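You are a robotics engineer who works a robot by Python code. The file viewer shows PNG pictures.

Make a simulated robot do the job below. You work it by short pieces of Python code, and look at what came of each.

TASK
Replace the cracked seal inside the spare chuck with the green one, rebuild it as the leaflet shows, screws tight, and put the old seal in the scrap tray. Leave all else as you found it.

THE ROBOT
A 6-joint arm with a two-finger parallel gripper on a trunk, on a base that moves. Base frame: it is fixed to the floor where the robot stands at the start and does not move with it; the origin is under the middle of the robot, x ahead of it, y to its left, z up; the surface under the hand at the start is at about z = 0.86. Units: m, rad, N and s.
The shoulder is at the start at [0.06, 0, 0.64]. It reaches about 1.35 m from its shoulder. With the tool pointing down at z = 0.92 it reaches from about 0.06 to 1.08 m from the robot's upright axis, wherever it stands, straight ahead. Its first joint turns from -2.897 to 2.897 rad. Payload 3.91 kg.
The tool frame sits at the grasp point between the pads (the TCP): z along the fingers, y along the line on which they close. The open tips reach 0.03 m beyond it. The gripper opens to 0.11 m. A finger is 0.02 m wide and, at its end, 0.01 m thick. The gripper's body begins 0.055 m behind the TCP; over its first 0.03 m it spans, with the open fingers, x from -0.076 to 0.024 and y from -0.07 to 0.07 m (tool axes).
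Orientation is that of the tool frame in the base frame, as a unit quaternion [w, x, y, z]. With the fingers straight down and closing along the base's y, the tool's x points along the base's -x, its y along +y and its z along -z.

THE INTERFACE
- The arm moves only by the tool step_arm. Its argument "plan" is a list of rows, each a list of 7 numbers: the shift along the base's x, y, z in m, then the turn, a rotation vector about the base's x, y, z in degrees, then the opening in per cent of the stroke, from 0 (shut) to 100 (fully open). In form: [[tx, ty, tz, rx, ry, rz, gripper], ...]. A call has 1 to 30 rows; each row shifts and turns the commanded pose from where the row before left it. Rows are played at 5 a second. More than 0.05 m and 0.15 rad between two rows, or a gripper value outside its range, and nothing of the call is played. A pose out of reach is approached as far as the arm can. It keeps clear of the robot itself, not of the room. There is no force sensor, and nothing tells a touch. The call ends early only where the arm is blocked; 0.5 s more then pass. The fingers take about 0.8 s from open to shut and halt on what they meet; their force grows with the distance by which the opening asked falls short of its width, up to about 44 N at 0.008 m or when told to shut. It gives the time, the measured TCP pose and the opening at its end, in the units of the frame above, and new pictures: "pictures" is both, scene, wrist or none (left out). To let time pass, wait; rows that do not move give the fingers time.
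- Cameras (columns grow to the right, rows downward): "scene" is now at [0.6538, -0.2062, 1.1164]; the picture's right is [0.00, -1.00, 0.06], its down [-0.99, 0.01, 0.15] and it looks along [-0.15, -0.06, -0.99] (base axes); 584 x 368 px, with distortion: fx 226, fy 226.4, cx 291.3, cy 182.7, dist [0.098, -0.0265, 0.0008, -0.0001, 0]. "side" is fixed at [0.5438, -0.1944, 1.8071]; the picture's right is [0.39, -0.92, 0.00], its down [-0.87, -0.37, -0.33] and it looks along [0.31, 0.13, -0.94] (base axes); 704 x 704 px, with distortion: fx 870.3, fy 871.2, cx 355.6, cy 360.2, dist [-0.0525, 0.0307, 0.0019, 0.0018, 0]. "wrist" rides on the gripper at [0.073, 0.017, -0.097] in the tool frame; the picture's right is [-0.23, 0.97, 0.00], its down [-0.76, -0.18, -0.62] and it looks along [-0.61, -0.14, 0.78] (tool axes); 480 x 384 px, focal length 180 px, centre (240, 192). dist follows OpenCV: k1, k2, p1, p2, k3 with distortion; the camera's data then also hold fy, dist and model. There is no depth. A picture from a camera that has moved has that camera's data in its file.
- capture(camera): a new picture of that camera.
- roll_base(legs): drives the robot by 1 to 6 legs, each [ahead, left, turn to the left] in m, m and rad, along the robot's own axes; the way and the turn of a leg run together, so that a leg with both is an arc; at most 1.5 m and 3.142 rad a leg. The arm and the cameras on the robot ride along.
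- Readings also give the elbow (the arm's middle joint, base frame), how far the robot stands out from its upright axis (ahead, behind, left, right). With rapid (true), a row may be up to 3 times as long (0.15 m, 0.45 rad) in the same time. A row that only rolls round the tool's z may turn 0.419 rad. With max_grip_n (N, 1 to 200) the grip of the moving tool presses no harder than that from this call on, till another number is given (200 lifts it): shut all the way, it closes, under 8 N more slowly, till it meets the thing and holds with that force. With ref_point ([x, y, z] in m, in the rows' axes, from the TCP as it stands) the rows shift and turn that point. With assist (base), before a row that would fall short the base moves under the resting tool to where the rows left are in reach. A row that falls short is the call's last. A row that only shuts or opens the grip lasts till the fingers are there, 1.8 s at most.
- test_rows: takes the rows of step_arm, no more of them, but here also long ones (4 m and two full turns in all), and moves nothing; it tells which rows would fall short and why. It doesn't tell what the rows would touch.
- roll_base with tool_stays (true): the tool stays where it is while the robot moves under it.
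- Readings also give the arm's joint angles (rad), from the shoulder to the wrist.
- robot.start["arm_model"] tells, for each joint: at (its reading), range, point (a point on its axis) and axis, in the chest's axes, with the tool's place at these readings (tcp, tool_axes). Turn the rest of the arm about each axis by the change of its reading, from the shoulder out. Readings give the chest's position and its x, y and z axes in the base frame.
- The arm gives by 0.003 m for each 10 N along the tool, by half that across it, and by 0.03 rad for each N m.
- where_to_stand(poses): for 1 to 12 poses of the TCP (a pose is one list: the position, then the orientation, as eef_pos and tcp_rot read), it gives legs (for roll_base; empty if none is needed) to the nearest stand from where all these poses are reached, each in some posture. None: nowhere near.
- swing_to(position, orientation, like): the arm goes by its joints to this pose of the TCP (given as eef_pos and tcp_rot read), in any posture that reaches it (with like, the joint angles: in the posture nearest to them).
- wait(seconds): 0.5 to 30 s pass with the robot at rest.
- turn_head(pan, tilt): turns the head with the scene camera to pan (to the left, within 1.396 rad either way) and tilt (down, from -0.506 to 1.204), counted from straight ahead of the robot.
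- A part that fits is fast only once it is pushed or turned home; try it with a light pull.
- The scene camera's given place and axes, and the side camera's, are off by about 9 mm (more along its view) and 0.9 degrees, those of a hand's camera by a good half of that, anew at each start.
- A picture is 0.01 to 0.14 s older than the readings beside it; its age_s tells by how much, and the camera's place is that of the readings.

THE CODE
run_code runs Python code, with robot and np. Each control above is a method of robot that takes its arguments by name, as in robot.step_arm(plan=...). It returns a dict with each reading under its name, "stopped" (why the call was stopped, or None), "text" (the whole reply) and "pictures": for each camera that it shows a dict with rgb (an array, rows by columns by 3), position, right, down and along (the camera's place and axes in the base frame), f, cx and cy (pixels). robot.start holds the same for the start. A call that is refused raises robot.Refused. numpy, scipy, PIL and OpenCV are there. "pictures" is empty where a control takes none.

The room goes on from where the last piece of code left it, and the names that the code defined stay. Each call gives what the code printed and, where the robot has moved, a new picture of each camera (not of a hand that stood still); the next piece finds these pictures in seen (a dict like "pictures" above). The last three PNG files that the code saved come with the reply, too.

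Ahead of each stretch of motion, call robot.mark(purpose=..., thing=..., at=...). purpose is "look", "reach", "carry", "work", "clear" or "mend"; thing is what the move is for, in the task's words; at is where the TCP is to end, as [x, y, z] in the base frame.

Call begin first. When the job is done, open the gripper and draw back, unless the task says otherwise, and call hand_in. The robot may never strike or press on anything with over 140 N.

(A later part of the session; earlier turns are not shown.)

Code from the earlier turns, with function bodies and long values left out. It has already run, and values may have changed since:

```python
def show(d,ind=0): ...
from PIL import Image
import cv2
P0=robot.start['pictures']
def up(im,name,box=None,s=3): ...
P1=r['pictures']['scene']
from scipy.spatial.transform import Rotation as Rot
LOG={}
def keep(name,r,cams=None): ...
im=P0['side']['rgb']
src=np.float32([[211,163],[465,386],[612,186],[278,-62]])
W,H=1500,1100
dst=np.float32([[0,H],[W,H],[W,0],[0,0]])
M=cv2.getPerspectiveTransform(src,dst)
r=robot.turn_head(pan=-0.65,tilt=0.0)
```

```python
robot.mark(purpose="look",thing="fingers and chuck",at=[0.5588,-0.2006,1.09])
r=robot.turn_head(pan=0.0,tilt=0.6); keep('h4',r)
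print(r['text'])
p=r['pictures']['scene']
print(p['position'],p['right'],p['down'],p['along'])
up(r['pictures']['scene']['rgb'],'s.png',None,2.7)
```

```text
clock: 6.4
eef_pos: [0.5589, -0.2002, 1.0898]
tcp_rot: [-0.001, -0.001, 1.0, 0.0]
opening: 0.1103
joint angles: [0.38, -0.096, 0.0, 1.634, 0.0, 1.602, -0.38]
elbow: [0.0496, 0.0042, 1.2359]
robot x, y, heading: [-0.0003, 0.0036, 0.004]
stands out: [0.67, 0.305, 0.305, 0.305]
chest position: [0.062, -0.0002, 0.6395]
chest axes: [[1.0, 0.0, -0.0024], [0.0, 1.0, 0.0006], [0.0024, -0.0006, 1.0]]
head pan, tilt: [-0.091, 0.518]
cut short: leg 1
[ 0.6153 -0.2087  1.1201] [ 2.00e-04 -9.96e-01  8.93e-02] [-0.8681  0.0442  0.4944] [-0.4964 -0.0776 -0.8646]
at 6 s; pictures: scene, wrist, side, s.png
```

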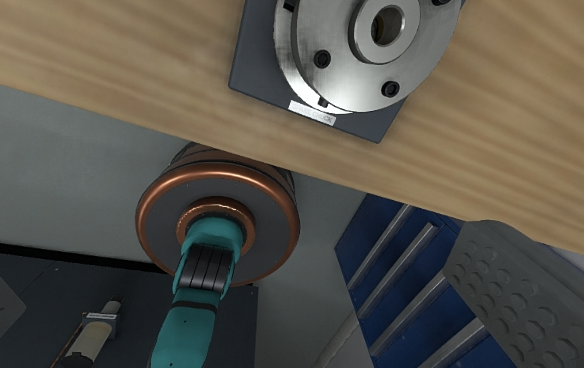

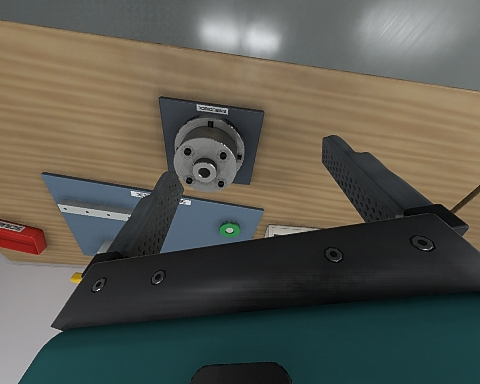

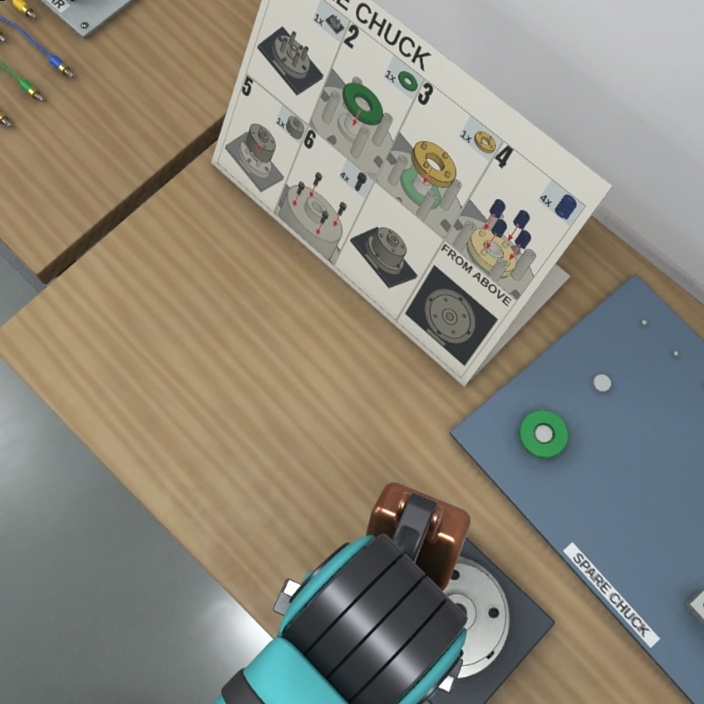

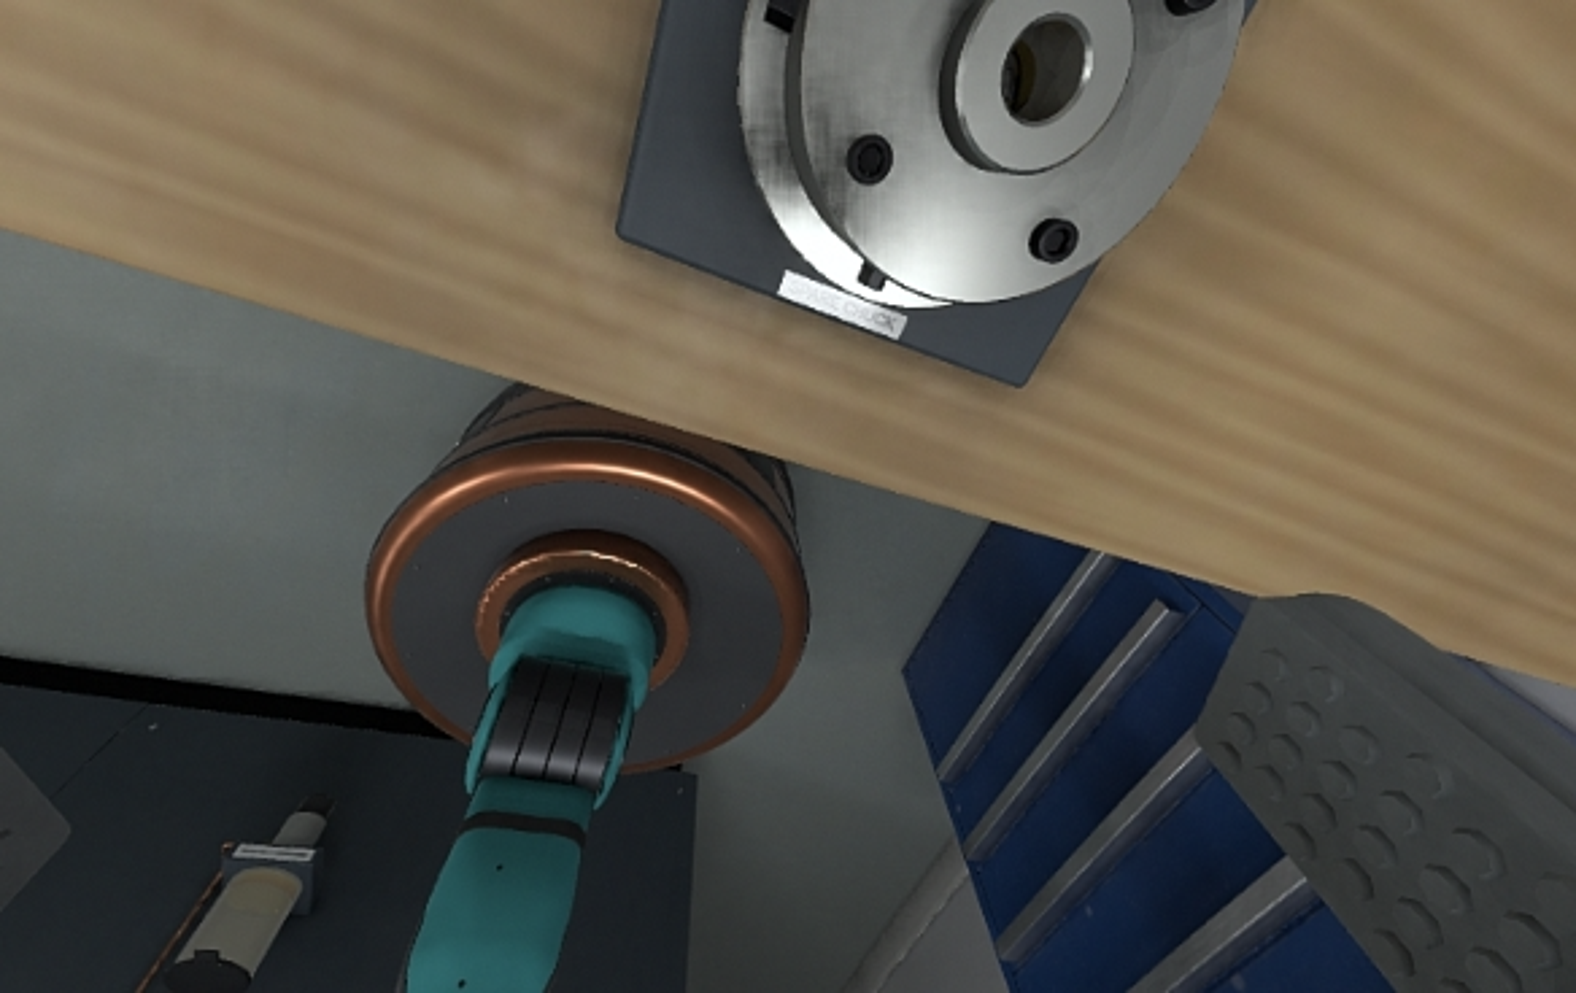

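```python
from scipy.optimize import least_squares
def q2R(q): return Rot.from_quat([q[1],q[2],q[3],q[0]]).as_matrix()
def camRt(p):
    R=np.array([p['right'],p['down'],p['along']],float).T
    U,_,Vt=np.linalg.svd(R); return U@Vt,np.array(p['position'],float)
CORR={'scene':np.zeros(6),'wrist':np.zeros(6),'side':np.zeros(6)}
def cam(name,c,corr=None):
    p=LOG[name]['pics'][c]; R,t=camRt(p); k=(CORR if corr is None else corr)[c]
    return dict(R=R@Rot.from_rotvec(k[:3]).as_matrix(),t=t+R@k[3:6],fx=p['f'],fy=p.get('fy',p['f']),cx=p['cx'],cy=p['cy'],d=np.array(p.get('dist',[0]*5),float),rgb=p['rgb'])
def proj(C,X):
    X=np.asarray(X,float); Y=(X-C['t'])@C['R']; x=Y[...,0]/Y[...,2]; y=Y[...,1]/Y[...,2]
    k1,k2,p1,p2,k3=C['d']; r2=x*x+y*y; f=1+k1*r2+k2*r2*r2+k3*r2**3
    xd=x*f+2*p1*x*y+p2*(r2+2*x*x); yd=y*f+p1*(r2+2*y*y)+2*p2*x*y
    return np.stack([C['fx']*xd+C['cx'],C['fy']*yd+C['cy']],-1)
def ray(C,uv):
    uv=np.asarray(uv,float); xd=(uv[...,0]-C['cx'])/C['fx']; yd=(uv[...,1]-C['cy'])/C['fy']; x,y=xd.copy(),yd.copy()
    k1,k2,p1,p2,k3=C['d']
    for i in range(30):
        r2=x*x+y*y; f=1+k1*r2+k2*r2*r2+k3*r2**3
        x=(xd-2*p1*x*y-p2*(r2+2*x*x))/f; y=(yd-p1*(r2+2*y*y)-2*p2*x*y)/f
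    d=np.stack([x,y,np.ones_like(x)],-1)@C['R'].T
    return d/np.linalg.norm(d,axis=-1,keepdims=True)
def onz(C,uv,z):
    d=ray(C,uv); return C['t']+d*((z-C['t'][2])/d[...,2])[...,None]
def tri(obs):
    A=np.zeros((3,3)); b=np.zeros(3)
    for C,uv in obs:
        d=ray(C,uv); Pm=np.eye(3)-np.outer(d,d); A+=Pm; b+=Pm@C['t']
    X=np.linalg.solve(A,b)
    s=least_squares(lambda X:np.concatenate([proj(C,X)-uv for C,uv in obs]),X)
    return s.x,s.fun
OBS={}
def add(view,c,x0,y0,s,pts,flip=False):
    for k,(X,Y) in pts.items():
        u,v=x0+X/s,y0+Y/s
        if flip: u,v=480-u,384-v
        OBS.setdefault(k,{})[(view,c)]=np.array([u,v])
add('start','scene',220,50,5,dict(pA=(380,146),pB=(1160,464),pC=(853,1113),pD=(121,851),s1=(688,503),s2=(1033,634),s3=(880,966),s4=(548,843),boss=(815,755)))
add('start','wrist',160,60,4,dict(pA=(281,557),pC=(643,903),pD=(223,846),s1=(395,557),s2=(522,570),s3=(528,687),s4=(386,669),boss=(461,604),mD=(225,455),mC=(1114,597),mB=(942,277),r2=(845,436),r3=(930,448),r4=(1018,461),gp=(360,374),lA=(517,475),lC=(757,534)),flip=True)
add('start','side',380,260,3,dict(pB=(524,1087),s1=(224,944),s2=(342,1059),mD=(210,518),mA=(767,44),gp=(492,521),bp=(667,368),k1=(792,187),k2=(887,280),lA=(577,847),lD=(550,873),lB=(840,1136),lC=(814,1163)))
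add('h1','scene',0,0,2.5,dict(mD=(195,531),mA=(616,213),gp=(502,490),bp=(601,382),k1=(646,286),k2=(701,336),k3=(752,383),k4=(801,428),r1=(864,758),r2=(921,803),r3=(974,845),r4=(1026,886),lA=(607,729),lD=(590,762),lB=(808,869),lC=(803,903),kh=(998,603),pA=(138,812)))
add('h3','scene',0,0,2.7,dict(pA=(67,316),pB=(636,522),pC=(496,903),s1=(238,583),s2=(490,635),s3=(399,846),s4=(99,844),boss=(324,738),mC=(985,609),mB=(1091,260),r1=(884,381),r2=(932,421),r3=(975,458),r4=(1013,491),lA=(612,324),lD=(598,350),lB=(822,466),lC=(814,490),kh=(1055,238)))
add('h4','scene',0,0,2.7,dict(pC=(1022,388),pD=(616,235),s3=(1055,241),s4=(870,160),boss=(1047,69)))
add('h2','scene',0,0,2.7,dict(mD=(1353,580)))
def BA(names=None,verbose=True):
    names=[k for k in OBS if len(OBS[k])>=2]
    X0=np.array([tri([(cam(v,c),uv) for (v,c),uv in OBS[k].items()])[0] for k in names])
    cs=['scene','wrist','side']
    def f(x):
        corr={c:x[6*i:6*i+6] for i,c in enumerate(cs)}; X=x[18:].reshape(-1,3); res=[]; cache={}
        for k,Xk in zip(names,X):
            for vc,uv in OBS[k].items():
                if vc not in cache: cache[vc]=cam(*vc,corr)
                res.append((proj(cache[vc],Xk)-uv)/0.4)
        for i,c in enumerate(cs):
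            m=0.55 if c=='wrist' else 1
            res.append(x[6*i:6*i+3]/(0.012*m)); res.append(x[6*i+3:6*i+6]/(0.007*m))
        return np.concatenate(res)
    s=least_squares(f,np.concatenate([np.concatenate([CORR[c] for c in cs]),X0.ravel()]),loss='soft_l1')
    for i,c in enumerate(cs): CORR[c]=s.x[6*i:6*i+6]
    PT={k:X for k,X in zip(names,s.x[18:].reshape(-1,3))}
    if verbose:
        print({c:np.round(CORR[c],4) for c in cs})
        for k in names: print(k,np.round(PT[k],4),[np.round(proj(cam(*vc),PT[k])-uv,1).tolist() for vc,uv in OBS[k].items()])
    return PT
PT=BA()
```

```text
{'scene': array([ 0.0006, -0.0069, -0.    , -0.0014, -0.0013,  0.0159]), 'wrist': array([ 0.0021,  0.0006,  0.0053, -0.0065,  0.0002,  0.0059]), 'side': array([-0.0086,  0.0048, -0.0071,  0.0004,  0.0019, -0.0001])}
pA [ 0.7176 -0.2223  0.8705] [[-0.3, -0.3], [-0.3, -0.1], [-0.6, 0.1], [0.8, -0.1]]
pB [ 0.6572 -0.3774  0.8726] [[-0.0, -0.0], [0.3, -0.2], [-0.2, 0.5]]
pC [ 0.5195 -0.3254  0.872 ] [[0.1, -0.0], [-0.1, -0.2], [-0.8, -0.1], [0.5, -0.0]]
pD [ 0.5794 -0.1691  0.8705] [[0.1, 0.1], [0.0, -0.0], [-0.0, -0.1]]
s1 [ 0.6514 -0.259   0.9468] [[0.1, -0.2], [0.0, -0.1], [-0.0, 0.3], [-0.1, 0.0]]
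s2 [ 0.6331 -0.3063  0.9478] [[-0.2, -0.0], [-0.0, 0.2], [0.0, -0.1], [0.2, 0.1]]
s3 [ 0.5855 -0.2883  0.9468] [[-1.1, -0.4], [0.0, 0.0], [0.2, 0.6], [0.3, -0.0]]
s4 [ 0.6038 -0.2409  0.9469] [[-0.2, 0.1], [0.1, -0.2], [0.1, 0.2], [0.1, -0.4]]
boss [ 0.6185 -0.2733  0.9573] [[-0.1, 0.3], [0.2, 0.2], [0.0, -0.2], [-0.0, 0.0]]
mD [ 0.8034 -0.2044  0.8678] [[-0.1, 0.1], [0.1, -0.1], [-0.0, 0.1], [-0.0, 0.0]]
mC [ 0.5919 -0.6295  0.871 ] [[0.2, -0.2], [0.3, -0.0]]
mB [ 0.8514 -0.7531  0.875 ] [[0.1, -0.1], [0.1, -0.0]]
r2 [ 0.7117 -0.5523  0.8902] [[0.0, 0.1], [-0.2, -0.1], [0.2, 0.3]]
r3 [ 0.692  -0.5928  0.8896] [[0.0, -0.0], [0.0, -0.0], [0.0, 0.0]]
r4 [ 0.672  -0.6333  0.8892] [[-0.0, -0.0], [-0.0, 0.1], [0.1, -0.1]]
gp [ 0.8387 -0.299   0.8828] [[-0.2, -0.1], [-0.3, -0.0], [0.2, -0.1]]
lA [ 0.7413 -0.3672  0.8735] [[-0.2, 0.1], [-0.2, 0.2], [-0.0, -0.3], [0.1, -0.0]]
lC [ 0.672  -0.4775  0.8729] [[0.1, 0.8], [0.2, 0.1], [-0.3, 0.1], [-0.0, -0.1]]
mA [ 1.0681 -0.3373  0.8719] [[0.1, 0.1], [-0.2, -0.1]]
bp [ 0.9237 -0.3415  0.8739] [[-0.0, -0.0], [0.0, 0.0]]
k1 [ 1.0124 -0.3636  0.8747] [[0.1, 0.1], [-0.1, -0.1]]
k2 [ 0.9903 -0.4082  0.8751] [[0.0, 0.0], [-0.0, -0.0]]
lD [ 0.7286 -0.3606  0.8752] [[-0.6, -0.1], [0.2, -0.4], [0.1, 0.5]]
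lB [ 0.6844 -0.4833  0.8722] [[0.1, -0.2], [0.1, -0.0], [-0.2, 0.4]]
r1 [ 0.7319 -0.515   0.8875] [[0.1, -0.0], [-0.1, -0.0]]
kh [ 0.8317 -0.6445  0.9084] [[0.1, -0.0], [-0.1, -0.0]]
at 6 s; pictures: none, as the robot has not moved
```

```python
C=cam('h4','scene')
for uv in [(0,230),(520,383),(990,520),(1250,598)]: print('edge',onz(C,np.array(uv)/2.7,0.862).round(3))
for uv in [(905,670),(990,520),(0,658),(450,715),(695,775)]: print('floor',onz(C,np.array(uv)/2.7,0.0).round(3))
C3=cam('h3','scene'); C1=cam('h1','scene')
for a,b,n in [((1170,338),(1136,681),'trayfarL'),((1131,345),(1099,683),'trayNearL?'),((1150,505),(1200,885),'trayNearR'),((1213,432),(1228,790),'tray')]:
    print(n,[np.round(x,3) for x in tri([(C3,np.array(a)/2.7),(C1,np.array(b)/2.5)])])
for uv in [(1100,410),(1150,505),(1188,506),(1213,432),(1170,338),(1131,345)]: print('tray',onz(C3,np.array(uv)/2.7,0.865).round(3),onz(C3,np.array(uv)/2.7,0.89).round(3))
for uv in [(1128,975),(1218,330)]: print('table corner',onz(C3,np.array(uv)/2.7,0.862).round(3))
print('handle',[np.round(x,3) for x in tri([(C3,np.array((1172,192))/2.7),(C1,np.array((1098,584))/2.5)])])
print('handleL',[np.round(x,3) for x in tri([(C3,np.array((1150,130))/2.7),(C1,np.array((1058,540))/2.5)])])
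print('handleR',[np.round(x,3) for x in tri([(C3,np.array((1205,240))/2.7),(C1,np.array((1138,622))/2.5)])])
Cs=cam('start','side')
for uv in [(465,386),(211,163),(570,275)]: print('leaflet',onz(Cs,np.array(uv,float),0.862).round(3))
print(tri([(Cs,np.array((465,386.))),(C1,np.array((246,400))/2.5)]))
print(onz(Cs,np.array((612,186.)),1.1),onz(Cs,np.array((612,186.)),1.15))
for uv in [(600,216),(700,300)]: print('wall',onz(Cs,np.array(uv,float),0.862).round(3))
```

```text
edge [0.578 0.021 0.862]
edge [ 0.525 -0.123  0.862]
edge [ 0.449 -0.327  0.862]
edge [ 0.393 -0.473  0.862]
floor [-0.553 -0.598  0.   ]
floor [-0.115 -0.747  0.   ]
floor [-0.318  1.263  0.   ]
floor [-0.588  0.504  0.   ]
floor [-0.889 -0.048  0.   ]
trayfarL [array([ 0.8  , -0.845,  0.893]), array([-0.088, -0.02 ,  0.081, -0.012])]
trayNearL? [array([ 0.801, -0.848,  0.862]), array([-0.008, -0.002,  0.007, -0.001])]
trayNearR [array([ 0.658, -0.877,  0.871]), array([ 2.452,  0.548, -1.942,  0.304])]
tray [array([ 0.723, -0.898,  0.907]), array([ 0.929,  0.249, -0.785,  0.126])]
tray [ 0.74  -0.791  0.865] [ 0.733 -0.741  0.89 ]
tray [ 0.66  -0.879  0.865] [ 0.661 -0.821  0.89 ]
tray [ 0.658 -0.957  0.865] [ 0.659 -0.891  0.89 ]
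tray [ 0.733 -1.014  0.865] [ 0.727 -0.943  0.89 ]
tray [ 0.816 -0.915  0.865] [ 0.802 -0.853  0.89 ]
tray [ 0.8   -0.841  0.865] [ 0.787 -0.786  0.89 ]
table corner [ 0.267 -0.825  0.862]
table corner [ 0.841 -1.031  0.862]
handle [array([ 0.828, -0.634,  0.979]), array([ 0.821,  0.177, -0.852,  0.119])]
handleL [array([ 0.849, -0.603,  0.979]), array([ 0.043,  0.008, -0.047,  0.006])]
handleR [array([ 0.81 , -0.665,  0.981]), array([-0.248, -0.06 ,  0.246, -0.036])]
leaflet [ 0.862 -0.2    0.862]
leaflet [1.009 0.194 0.862]
leaflet [ 1.042 -0.266  0.862]
(array([ 0.86114563, -0.20007381,  0.864261  ]), array([-0.4484793 ,  0.2647386 ,  0.28881096, -0.28455873]))
[ 1.01771105 -0.25572148  1.1       ] [ 0.98406319 -0.2514593   1.15      ]
wall [ 1.132 -0.275  0.862]
wall [ 1.073 -0.419  0.862]
at 6 s; pictures: none, as the robot has not moved
```

```python
robot.mark(purpose="reach",thing="hex key",at=[0.618,-0.414,1.09])
r=robot.roll_base(legs=[[0.059,-0.214,0.0]])
print(r['text'])
def snap(name,cams=('scene','wrist','side')):
    pics={}
    for c in cams:
        q=robot.capture(camera=c); pics.update(q['pictures'])
    q=dict(q); q['pictures']=pics
    global LAST
    if 'eef_pos' not in q:
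        q={**LAST,'pictures':pics}
    return keep(name,q)
LAST=r
d=snap('b1')
print(d['pos'],d['quat'],d['head'])
q=robot.capture(camera='scene'); print(q.keys()); print(q['text'])
```

```text
clock: 8.1
eef_pos: [0.6133, -0.4213, 1.0921]
tcp_rot: [-0.001, 0.003, 1.0, 0.0]
opening: 0.1103
joint angles: [0.38, -0.098, 0.0, 1.634, 0.0, 1.604, -0.38]
elbow: [0.1048, -0.2152, 1.2348]
robot x, y, heading: [0.0573, -0.2198, -0.01]
stands out: [0.669, 0.305, 0.305, 0.305]
chest position: [0.1182, -0.2206, 0.6399]
chest axes: [[1.0, -0.0061, -0.0021], [0.0061, 1.0, 0.0002], [0.0021, -0.0003, 1.0]]
head pan, tilt: [-0.091, 0.518]
[ 0.6133 -0.4213  1.0921] [-0.001  0.003  1.     0.   ] [-0.091, 0.518]
dict_keys(['stopped', 'text', 'taken', 'pictures'])
taken
at 8 s; pictures: scene, wrist, side
```

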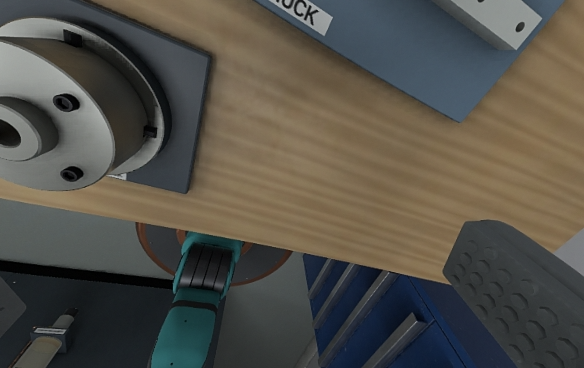

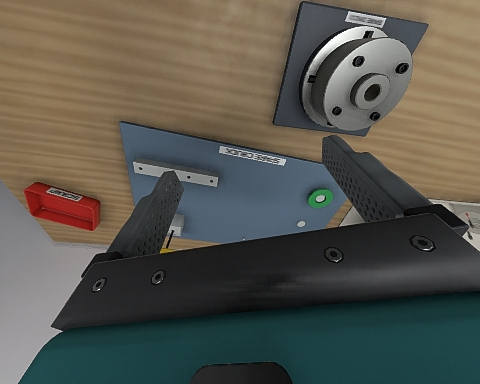

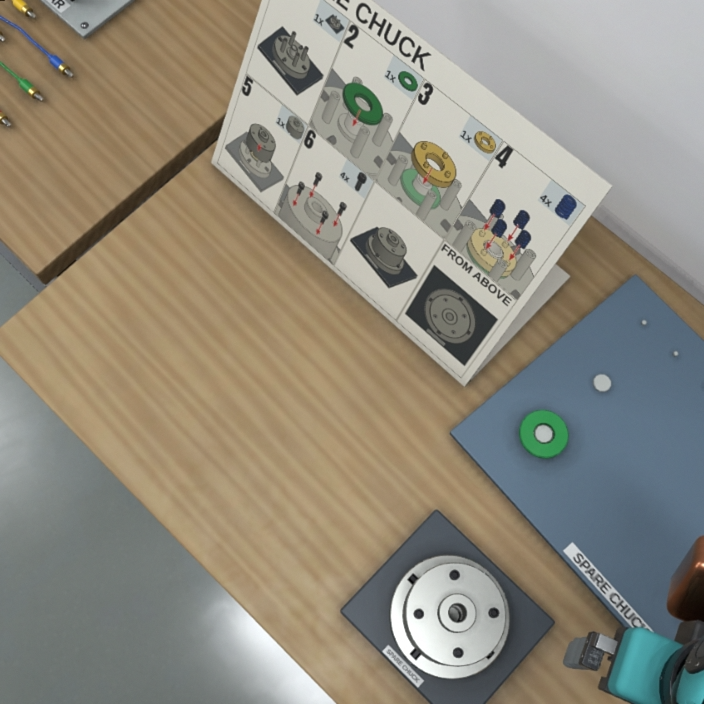

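```python
robot.mark(purpose="look",thing="hex key",at=[0.6133,-0.4213,1.0921])
r=robot.turn_head(pan=-0.5,tilt=-0.45); LAST=r
print(r['text'])
d=snap('b2')
up(d['pics']['scene']['rgb'],'s.png',None,2.7)
up(LOG['b1']['pics']['wrist']['rgb'],'w.png',(0,0,480,280),3.3)
up(d['pics']['side']['rgb'],'sd.png',(330,490,570,704),6)
```

```text
clock: 9.8
eef_pos: [0.6141, -0.4223, 1.0914]
tcp_rot: [-0.001, 0.003, 1.0, 0.0]
opening: 0.1103
joint angles: [0.382, -0.096, 0.0, 1.634, 0.0, 1.604, -0.382]
elbow: [0.1031, -0.2134, 1.2354]
robot x, y, heading: [0.0573, -0.2196, -0.008]
stands out: [0.719, 0.305, 0.305, 0.305]
chest position: [0.1185, -0.2207, 0.6399]
chest axes: [[1.0, -0.0061, -0.0024], [0.0061, 1.0, 0.0006], [0.0024, -0.0006, 1.0]]
head pan, tilt: [-0.499, -0.452]
at 10 s; pictures: scene, wrist, side, s.png, w.png, sd.png
```

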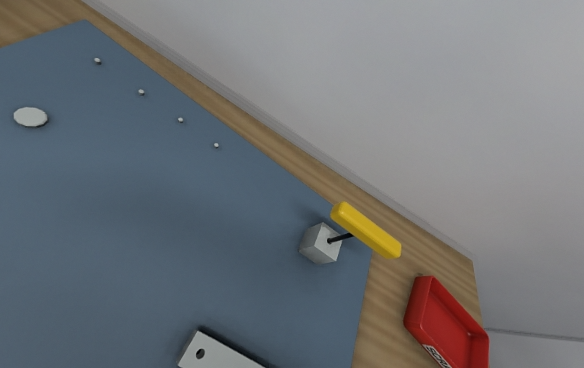

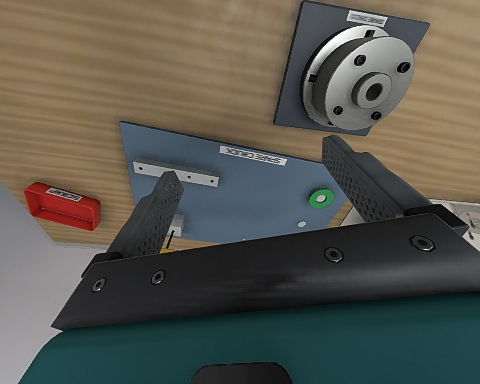

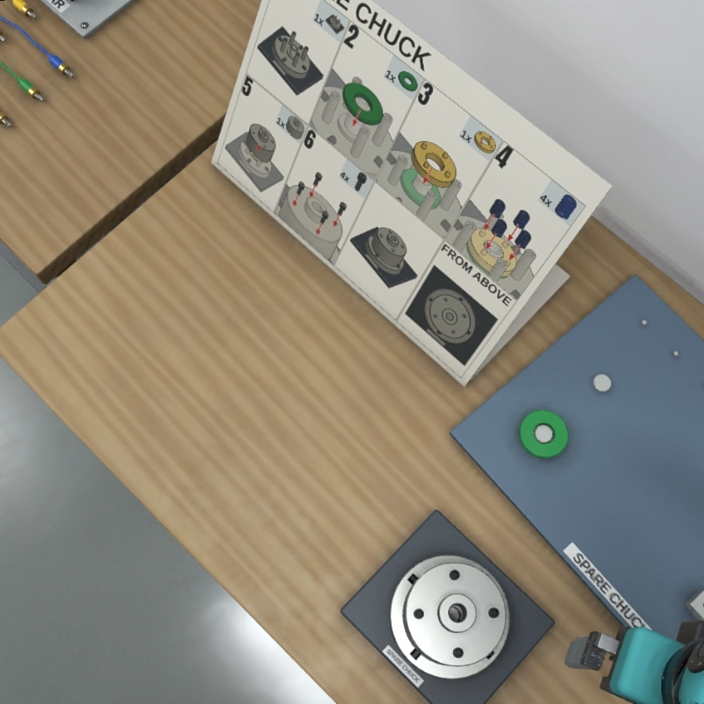

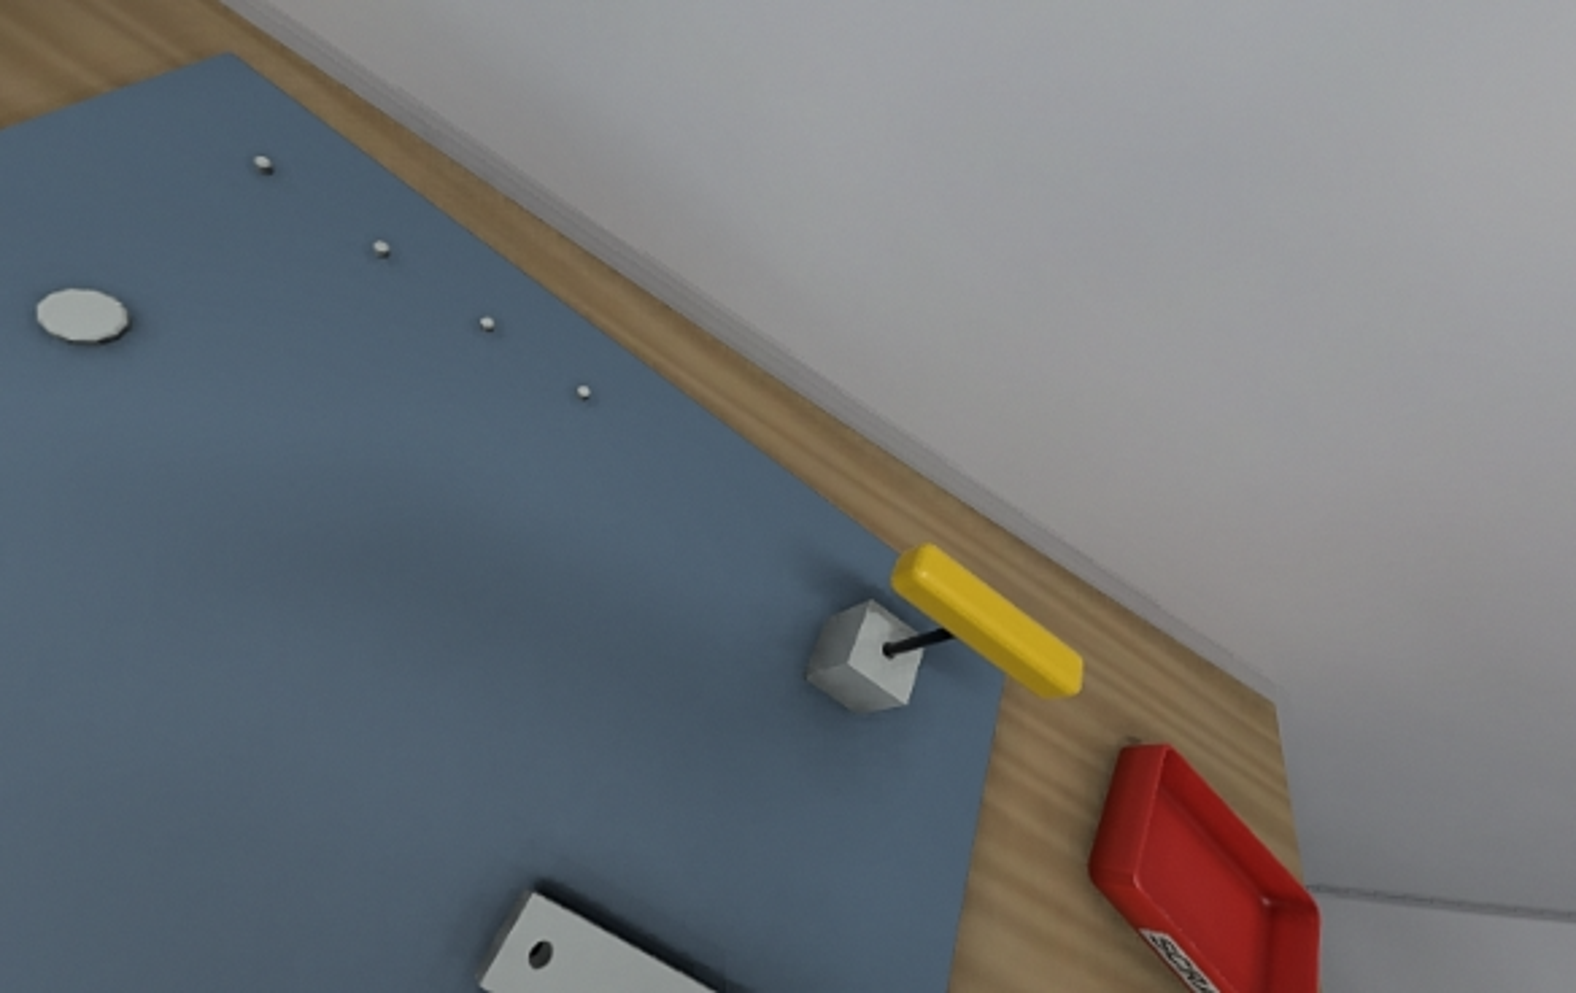

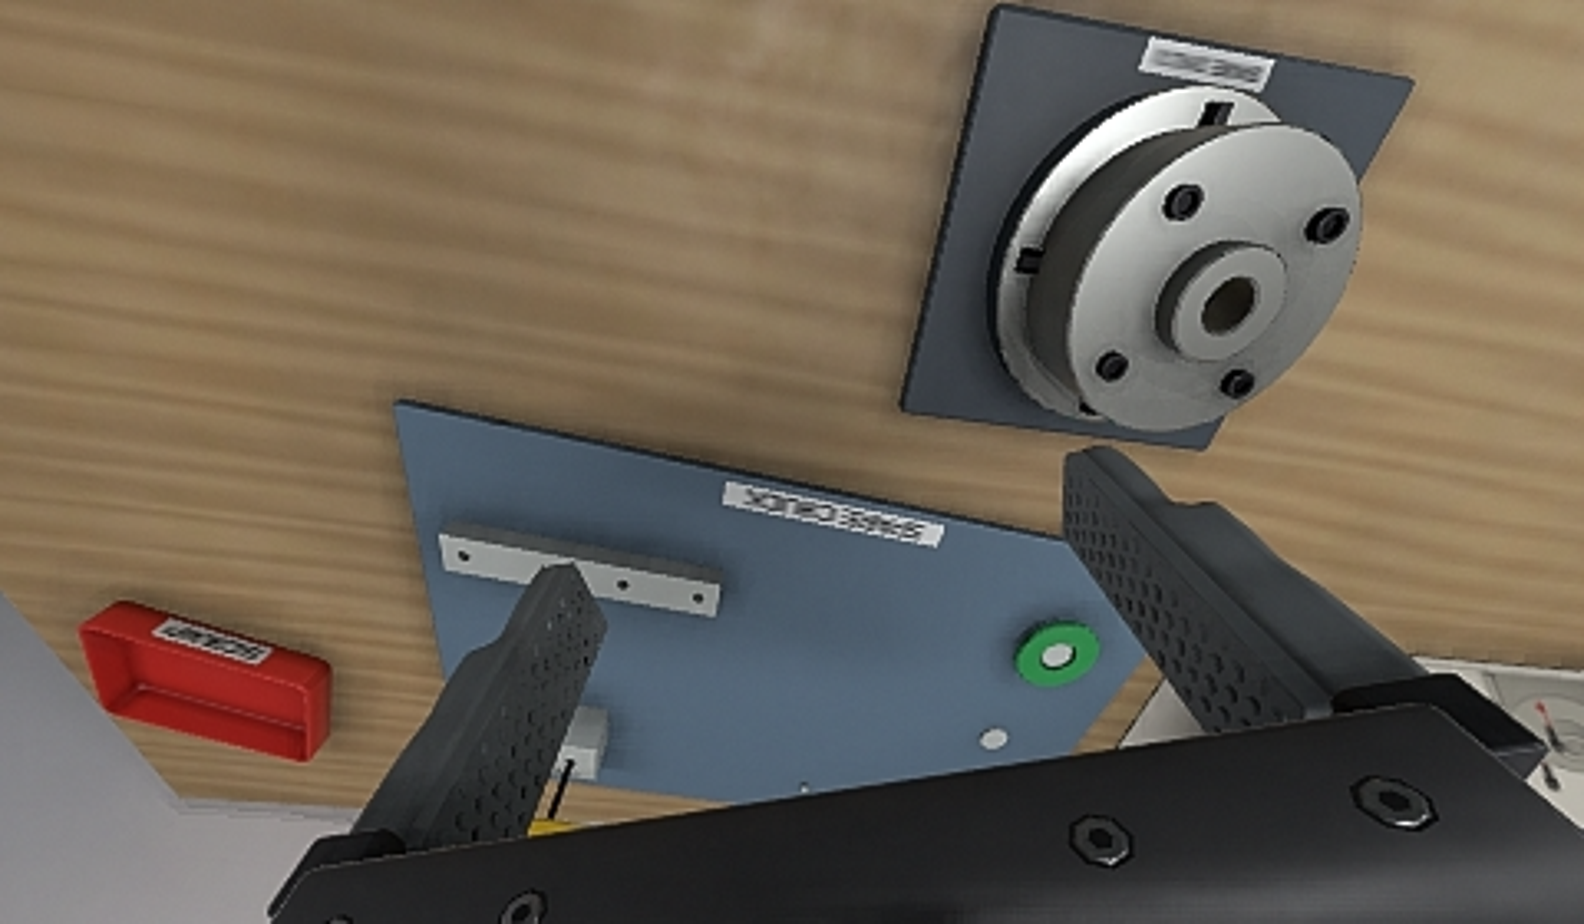

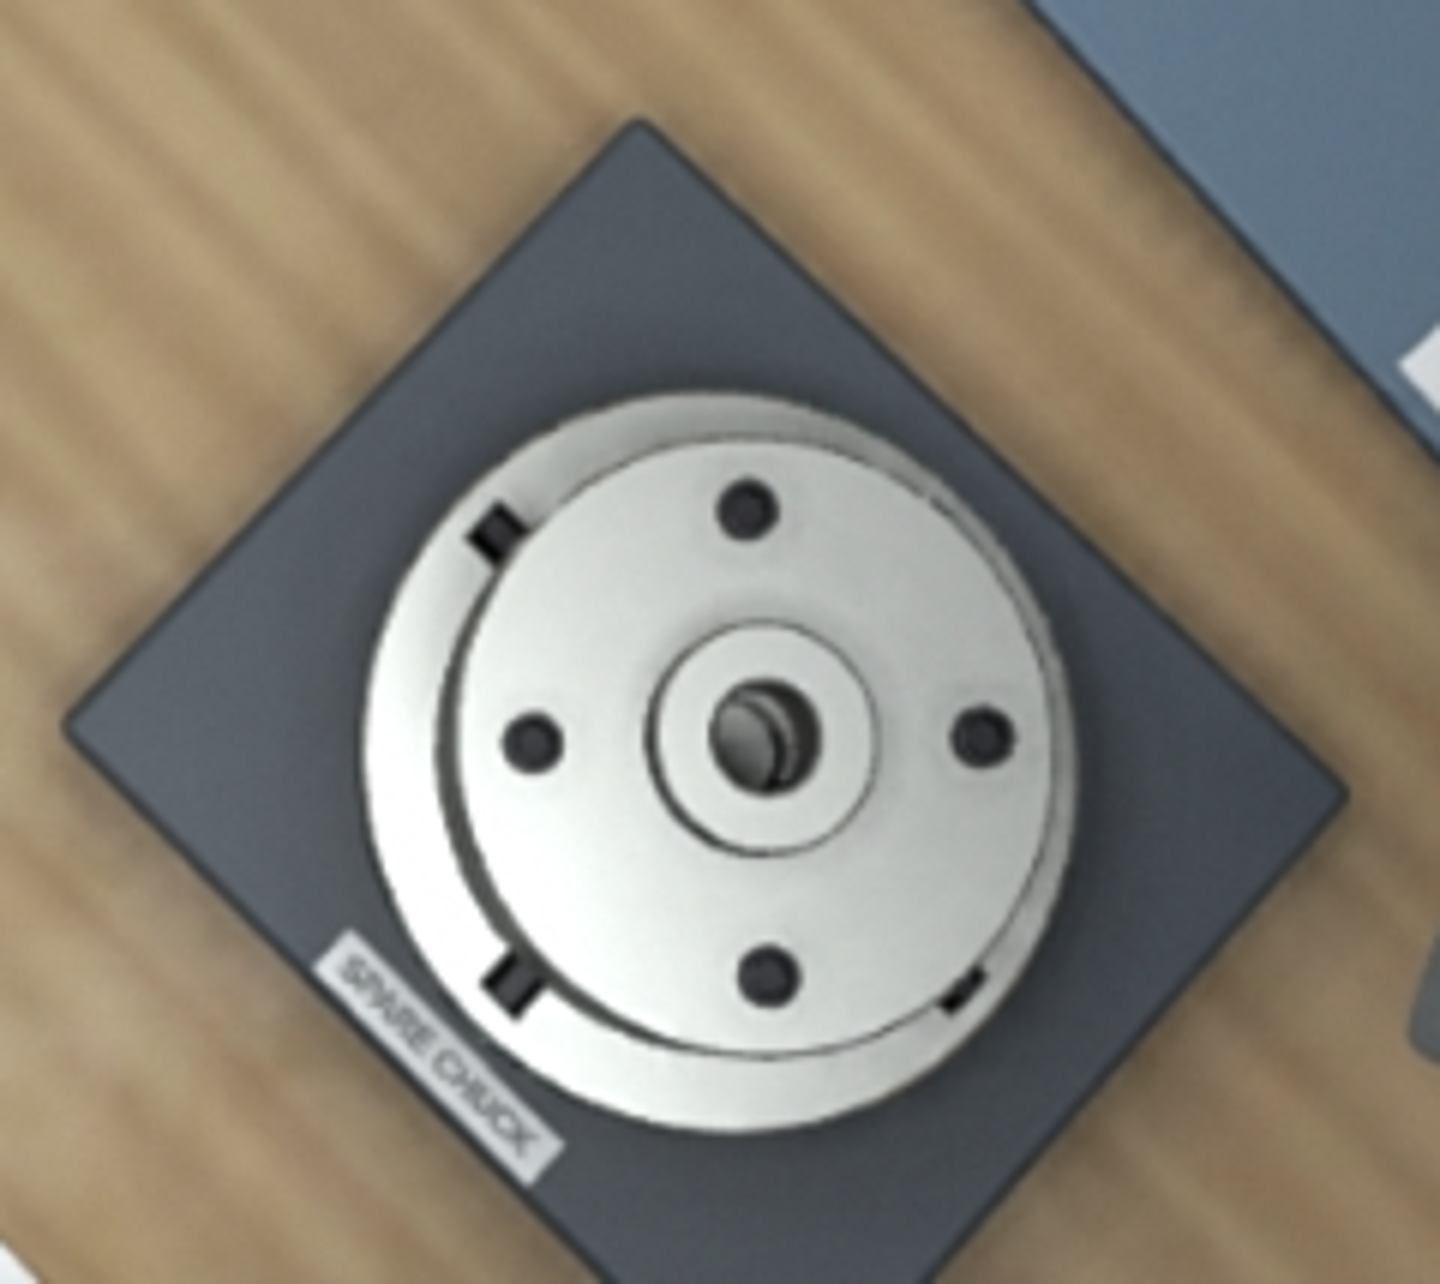

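```python
from scipy.ndimage import map_coordinates, gaussian_filter
from scipy.spatial import ConvexHull
from scipy.sparse import lil_matrix
def circ(c,r,n=48,z=None):
    a=np.linspace(0,2*np.pi,n,endpoint=False)
    return np.stack([c[0]+r*np.cos(a),c[1]+r*np.sin(a),np.full(n,c[2] if z is None else z)],1)
def cyl(c,r,h): return np.vstack([circ(c,r),circ(c,r,z=c[2]-h)])
def gray(rgb): return rgb.astype(float)@np.array([.3,.5,.2])
def samp(G,uv): return map_coordinates(G,[uv[...,1]-.5,uv[...,0]-.5],order=3 if False else 1,mode='nearest')
def hull_samples(uv,step=0.7):
    h=uv[ConvexHull(uv).vertices]; h=np.vstack([h,h[:1]]); s=np.r_[0,np.cumsum(np.linalg.norm(np.diff(h,axis=0),axis=1))]
    t=np.linspace(0,s[-1],max(16,min(200,int(s[-1]/step))),endpoint=False)
    p=np.stack([np.interp(t,s,h[:,0]),np.interp(t,s,h[:,1])],1)
    tg=np.roll(p,-1,0)-np.roll(p,1,0); n=np.stack([tg[:,1],-tg[:,0]],1); n/=np.linalg.norm(n,axis=1,keepdims=True)
    if np.mean(np.sum(n*(p-p.mean(0)),1))<0: n=-n
    return p,n
def edges(G,p,n,w,pol):
    t=np.arange(-w-1,w+1.01,0.25); q=p[:,None]+n[:,None]*t[None,:,None]
    v=gaussian_filter(samp(G,q),(0,1.6)); g=np.gradient(v,axis=1)*4
    g=np.abs(g) if pol==0 else g*pol
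    i=np.argmax(g[:,4:-4],1)+4; k=np.arange(len(p)); a,b,c=g[k,i-1],g[k,i],g[k,i+1]
    off=t[i]+0.25*np.clip(0.5*(a-c)/np.minimum(a-2*b+c,-1e-6),-1,1)
    ok=(i>4)&(i<len(t)-5)&(p[:,0]>2)&(p[:,1]>2)&(p[:,0]<G.shape[1]-2)&(p[:,1]<G.shape[0]-2)
    return off,b*ok
def fit_sil(C,X,pol,w=4,G=None,sh=None,keepf=None,gmin=6):
    G=gray(C['rgb']) if G is None else G
    p,n=hull_samples(proj(C,X)); x=np.zeros(3)
    if keepf is not None:
        m=keepf(p,n); p,n=p[m],n[m]
    if sh is not None: x[:2]=sh
    for ww in (w,max(2,w/2),1.5):
        off,g=edges(G,p+x[:2]+n*x[2],n,ww,pol); m=g>max(gmin,0.25*np.percentile(g,80))
        if m.sum()<8: return None
        A=np.c_[n,np.ones(len(n))][m]
        s=least_squares(lambda d:np.r_[A@d-off[m],0.5*(d[2]+x[2])],np.zeros(3),loss='cauchy',f_scale=0.3); x+=s.x
    res=s.fun[:-1]
    return x,float(np.median(np.abs(res))),float((np.abs(res)<0.5).sum()/len(p))
def fit_poly(C,X,pol,w=3,G=None,sh=(0,0)):
    # convex planar polygon -> refined corner pixels
    G=gray(C['rgb']) if G is None else G; N=len(X); L=[]; cen=proj(C,X.mean(0))
    for i in range(N):
        a,b=X[i],X[(i+1)%N]; ln=np.linalg.norm(proj(C,a)-proj(C,b)); e=min(.3,2/ln)
        t=np.linspace(e,1-e,int(max(6,min(60,ln)))); p=proj(C,a+np.outer(t,b-a)); tg=np.gradient(p,axis=0); n=np.c_[tg[:,1],-tg[:,0]]; n/=np.linalg.norm(n,axis=1,keepdims=True)
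        if np.mean(np.sum(n*(p-cen),1))<0: n=-n
        off,g=edges(G,p+np.array(sh),n,w,pol); off=off+n@np.array(sh); m=g>max(4,.3*np.percentile(g,80))
        if m.sum()<5: L.append(None); continue
        s=least_squares(lambda d:d[0]*(1-t[m])+d[1]*t[m]-off[m],[np.median(off[m])]*2,loss='cauchy',f_scale=.3)
        L.append((s.x,n[0],n[-1]))
    out=[]
    for i in range(N):
        A,B=L[i-1],L[i]
        out.append(None if A is None or B is None else proj(C,X[i])+np.linalg.solve(np.array([A[2],B[1]]),[A[0][1],B[0][0]]))
    return out
def overlay(C,name,items,box=None,s=4,pts=()):
    im=C['rgb']; x0,y0,x1,y1=(0,0,im.shape[1],im.shape[0]) if box is None else [int(round(b)) for b in box]
    x0,y0=max(x0,0),max(y0,0); im=im[y0:y1,x0:x1]
    big=cv2.resize(np.ascontiguousarray(im),None,fx=s,fy=s,interpolation=cv2.INTER_CUBIC)
    cols=[(255,0,0),(0,255,0),(0,200,255),(255,0,255),(255,255,0)]
    for j,X in enumerate(items):
        for u in np.atleast_2d(proj(C,X)):
            if np.all(np.abs(u)<5000): cv2.circle(big,(int(round((u[0]-x0)*s-.5)),int(round((u[1]-y0)*s-.5))),1,cols[j%5],-1)
    for u in pts: cv2.drawMarker(big,(int(round((u[0]-x0)*s-.5)),int(round((u[1]-y0)*s-.5))),(255,0,0),cv2.MARKER_CROSS,9,1)
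    if name: Image.fromarray(big).save(name)
    return big
add('b1','wrist',0,0,3.3,dict(pC=(1000,7),pD=(1416,79),pB=(903,411),pA=(1207,451),s1=(1239,384),s2=(1112,368),s3=(1185,202),s4=(1332,226),boss=(1228,303),mC=(394,402),r1=(698,598),r2=(623,585),r4=(463,555),gp=(1058,655),bp=(993,739),lA=(940,547),lD=(944,525),lB=(723,504),lC=(724,481),kh=(570,763)))
add('start','side',330,490,6,dict(pA=(638,114),pB=(1352,794),pD=(61,727),s1=(748,509),s2=(983,738),s3=(770,976),s4=(533,743),boss=(766,738)))
add('b2','scene',0,0,2.7,dict(mA=(231,52),k1=(262,161),k2=(381,246),k3=(487,322),k4=(584,390),bp=(82,315),r1=(540,954),kh=(888,650)))
add('b1','scene',0,0,1,dict(pB=(211,55),pC=(189,193),s2=(65,102),s3=(70,174),mC=(460,122),r4=(519.5,26.5),lC=(325,36),lB=(333,17)))
PT=BA()
```

```text
{'scene': array([ 0.0001, -0.0089, -0.0009, -0.0016, -0.0004,  0.0164]), 'wrist': array([ 0.0026, -0.0035,  0.0113, -0.0056, -0.0003,  0.0077]), 'side': array([-0.0122,  0.0053, -0.008 , -0.0012, -0.0005, -0.0015])}
pA [ 0.7165 -0.2217  0.8705] [[-0.1, -0.4], [0.2, -0.3], [-1.7, 0.3], [0.3, -0.5], [-0.6, -0.1], [0.5, 0.2]]
pB [ 0.6564 -0.3786  0.869 ] [[-0.3, -0.2], [0.1, -0.2], [0.2, 0.0], [-0.8, 0.3], [-0.2, 1.2]]
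pC [ 0.5187 -0.3248  0.8715] [[0.1, -0.3], [-0.6, -0.5], [-1.0, -0.4], [0.5, -0.5], [-0.4, -0.3], [-3.4, 0.8]]
pD [ 0.5783 -0.1685  0.871 ] [[-0.0, 0.3], [0.2, -1.0], [0.1, -0.0], [0.0, 0.5], [0.1, -0.1]]
s1 [ 0.6503 -0.2587  0.9458] [[0.1, -0.1], [0.1, -0.6], [-0.1, 0.1], [-0.0, 0.0], [0.1, 0.2]]
s2 [ 0.6321 -0.3064  0.9461] [[-0.4, -0.2], [-0.3, -0.3], [0.3, -0.1], [0.4, -0.3], [0.3, 0.0], [-0.1, 1.0]]
s3 [ 0.5846 -0.2879  0.9463] [[-1.0, -0.5], [-0.4, -0.2], [0.0, 0.3], [0.5, -0.5], [0.1, 0.2], [-0.1, 0.0], [0.1, 0.6]]
s4 [ 0.6028 -0.2405  0.9466] [[-0.0, 0.0], [-0.1, -0.7], [-0.3, 0.1], [0.3, -0.5], [-0.4, -0.1], [0.1, 0.1]]
boss [ 0.6174 -0.2731  0.9563] [[0.0, 0.2], [-0.1, -0.3], [0.2, -0.5], [-0.1, 0.2], [1.2, 1.1], [-0.2, -0.1]]
mD [ 0.8032 -0.2038  0.865 ] [[0.6, -0.6], [-0.0, -0.6], [0.0, -0.2], [0.3, 0.4]]
mC [ 0.5895 -0.6328  0.8666] [[-0.2, -0.5], [0.0, 0.3], [0.1, 0.6], [-0.0, -0.1]]
mB [ 0.8558 -0.767   0.866 ] [[0.1, -0.2], [0.1, -0.0]]
r2 [ 0.711  -0.5542  0.8872] [[0.1, 0.2], [-0.2, -0.1], [0.2, 0.3], [-0.1, -0.0]]
r3 [ 0.6912 -0.5958  0.886 ] [[-0.0, 0.1], [-0.0, -0.0], [0.0, 0.1]]
r4 [ 0.6711 -0.636   0.8857] [[0.2, 0.1], [-0.3, 0.0], [-0.1, -0.2], [0.1, 0.4], [0.2, 0.5]]
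gp [ 0.8379 -0.2989  0.8813] [[0.3, -0.3], [-0.2, 0.0], [0.3, 0.0], [-0.0, 0.3]]
lA [ 0.7402 -0.367   0.8726] [[0.0, 0.1], [-0.5, 0.0], [-0.1, -0.1], [0.3, 0.0], [-0.3, 0.1]]
lC [ 0.6709 -0.479   0.8695] [[-0.0, 0.5], [0.1, 0.5], [-0.6, 0.1], [-0.1, -0.0], [0.3, 0.3], [0.1, -0.1]]
mA [ 1.0683 -0.3373  0.8696] [[0.2, -0.0], [-0.1, -0.0], [-0.1, 0.1]]
bp [ 0.9225 -0.3411  0.873 ] [[-0.3, 0.1], [0.1, 0.0], [0.5, 0.3], [0.1, -0.1]]
k1 [ 1.0116 -0.3632  0.8742] [[-0.0, -0.1], [0.2, -0.4], [-0.1, 0.3]]
k2 [ 0.9897 -0.408   0.874 ] [[-0.1, -0.0], [0.2, -0.2], [0.0, 0.1]]
lD [ 0.7285 -0.3621  0.8692] [[-0.2, 0.1], [-0.0, -1.1], [0.2, 0.7], [0.2, 0.2]]
lB [ 0.6835 -0.4846  0.8694] [[0.2, -0.1], [0.1, -0.1], [-0.1, 0.3], [-0.2, 0.0], [-0.2, 0.0]]
k3 [ 0.9679 -0.4523  0.8734] [[0.0, -0.2], [-0.0, 0.1]]
k4 [ 0.946  -0.4975  0.8733] [[0.1, -0.6], [-0.0, 0.3]]
r1 [ 0.7311 -0.5139  0.8871] [[-0.1, 0.0], [-0.1, -0.3], [0.1, 0.0], [0.1, 0.1]]
kh [ 0.8304 -0.6419  0.9081] [[0.0, 0.1], [-0.2, -0.3], [0.3, -0.1], [0.3, 0.1]]
at 10 s; pictures: none, as the robot has not moved
```

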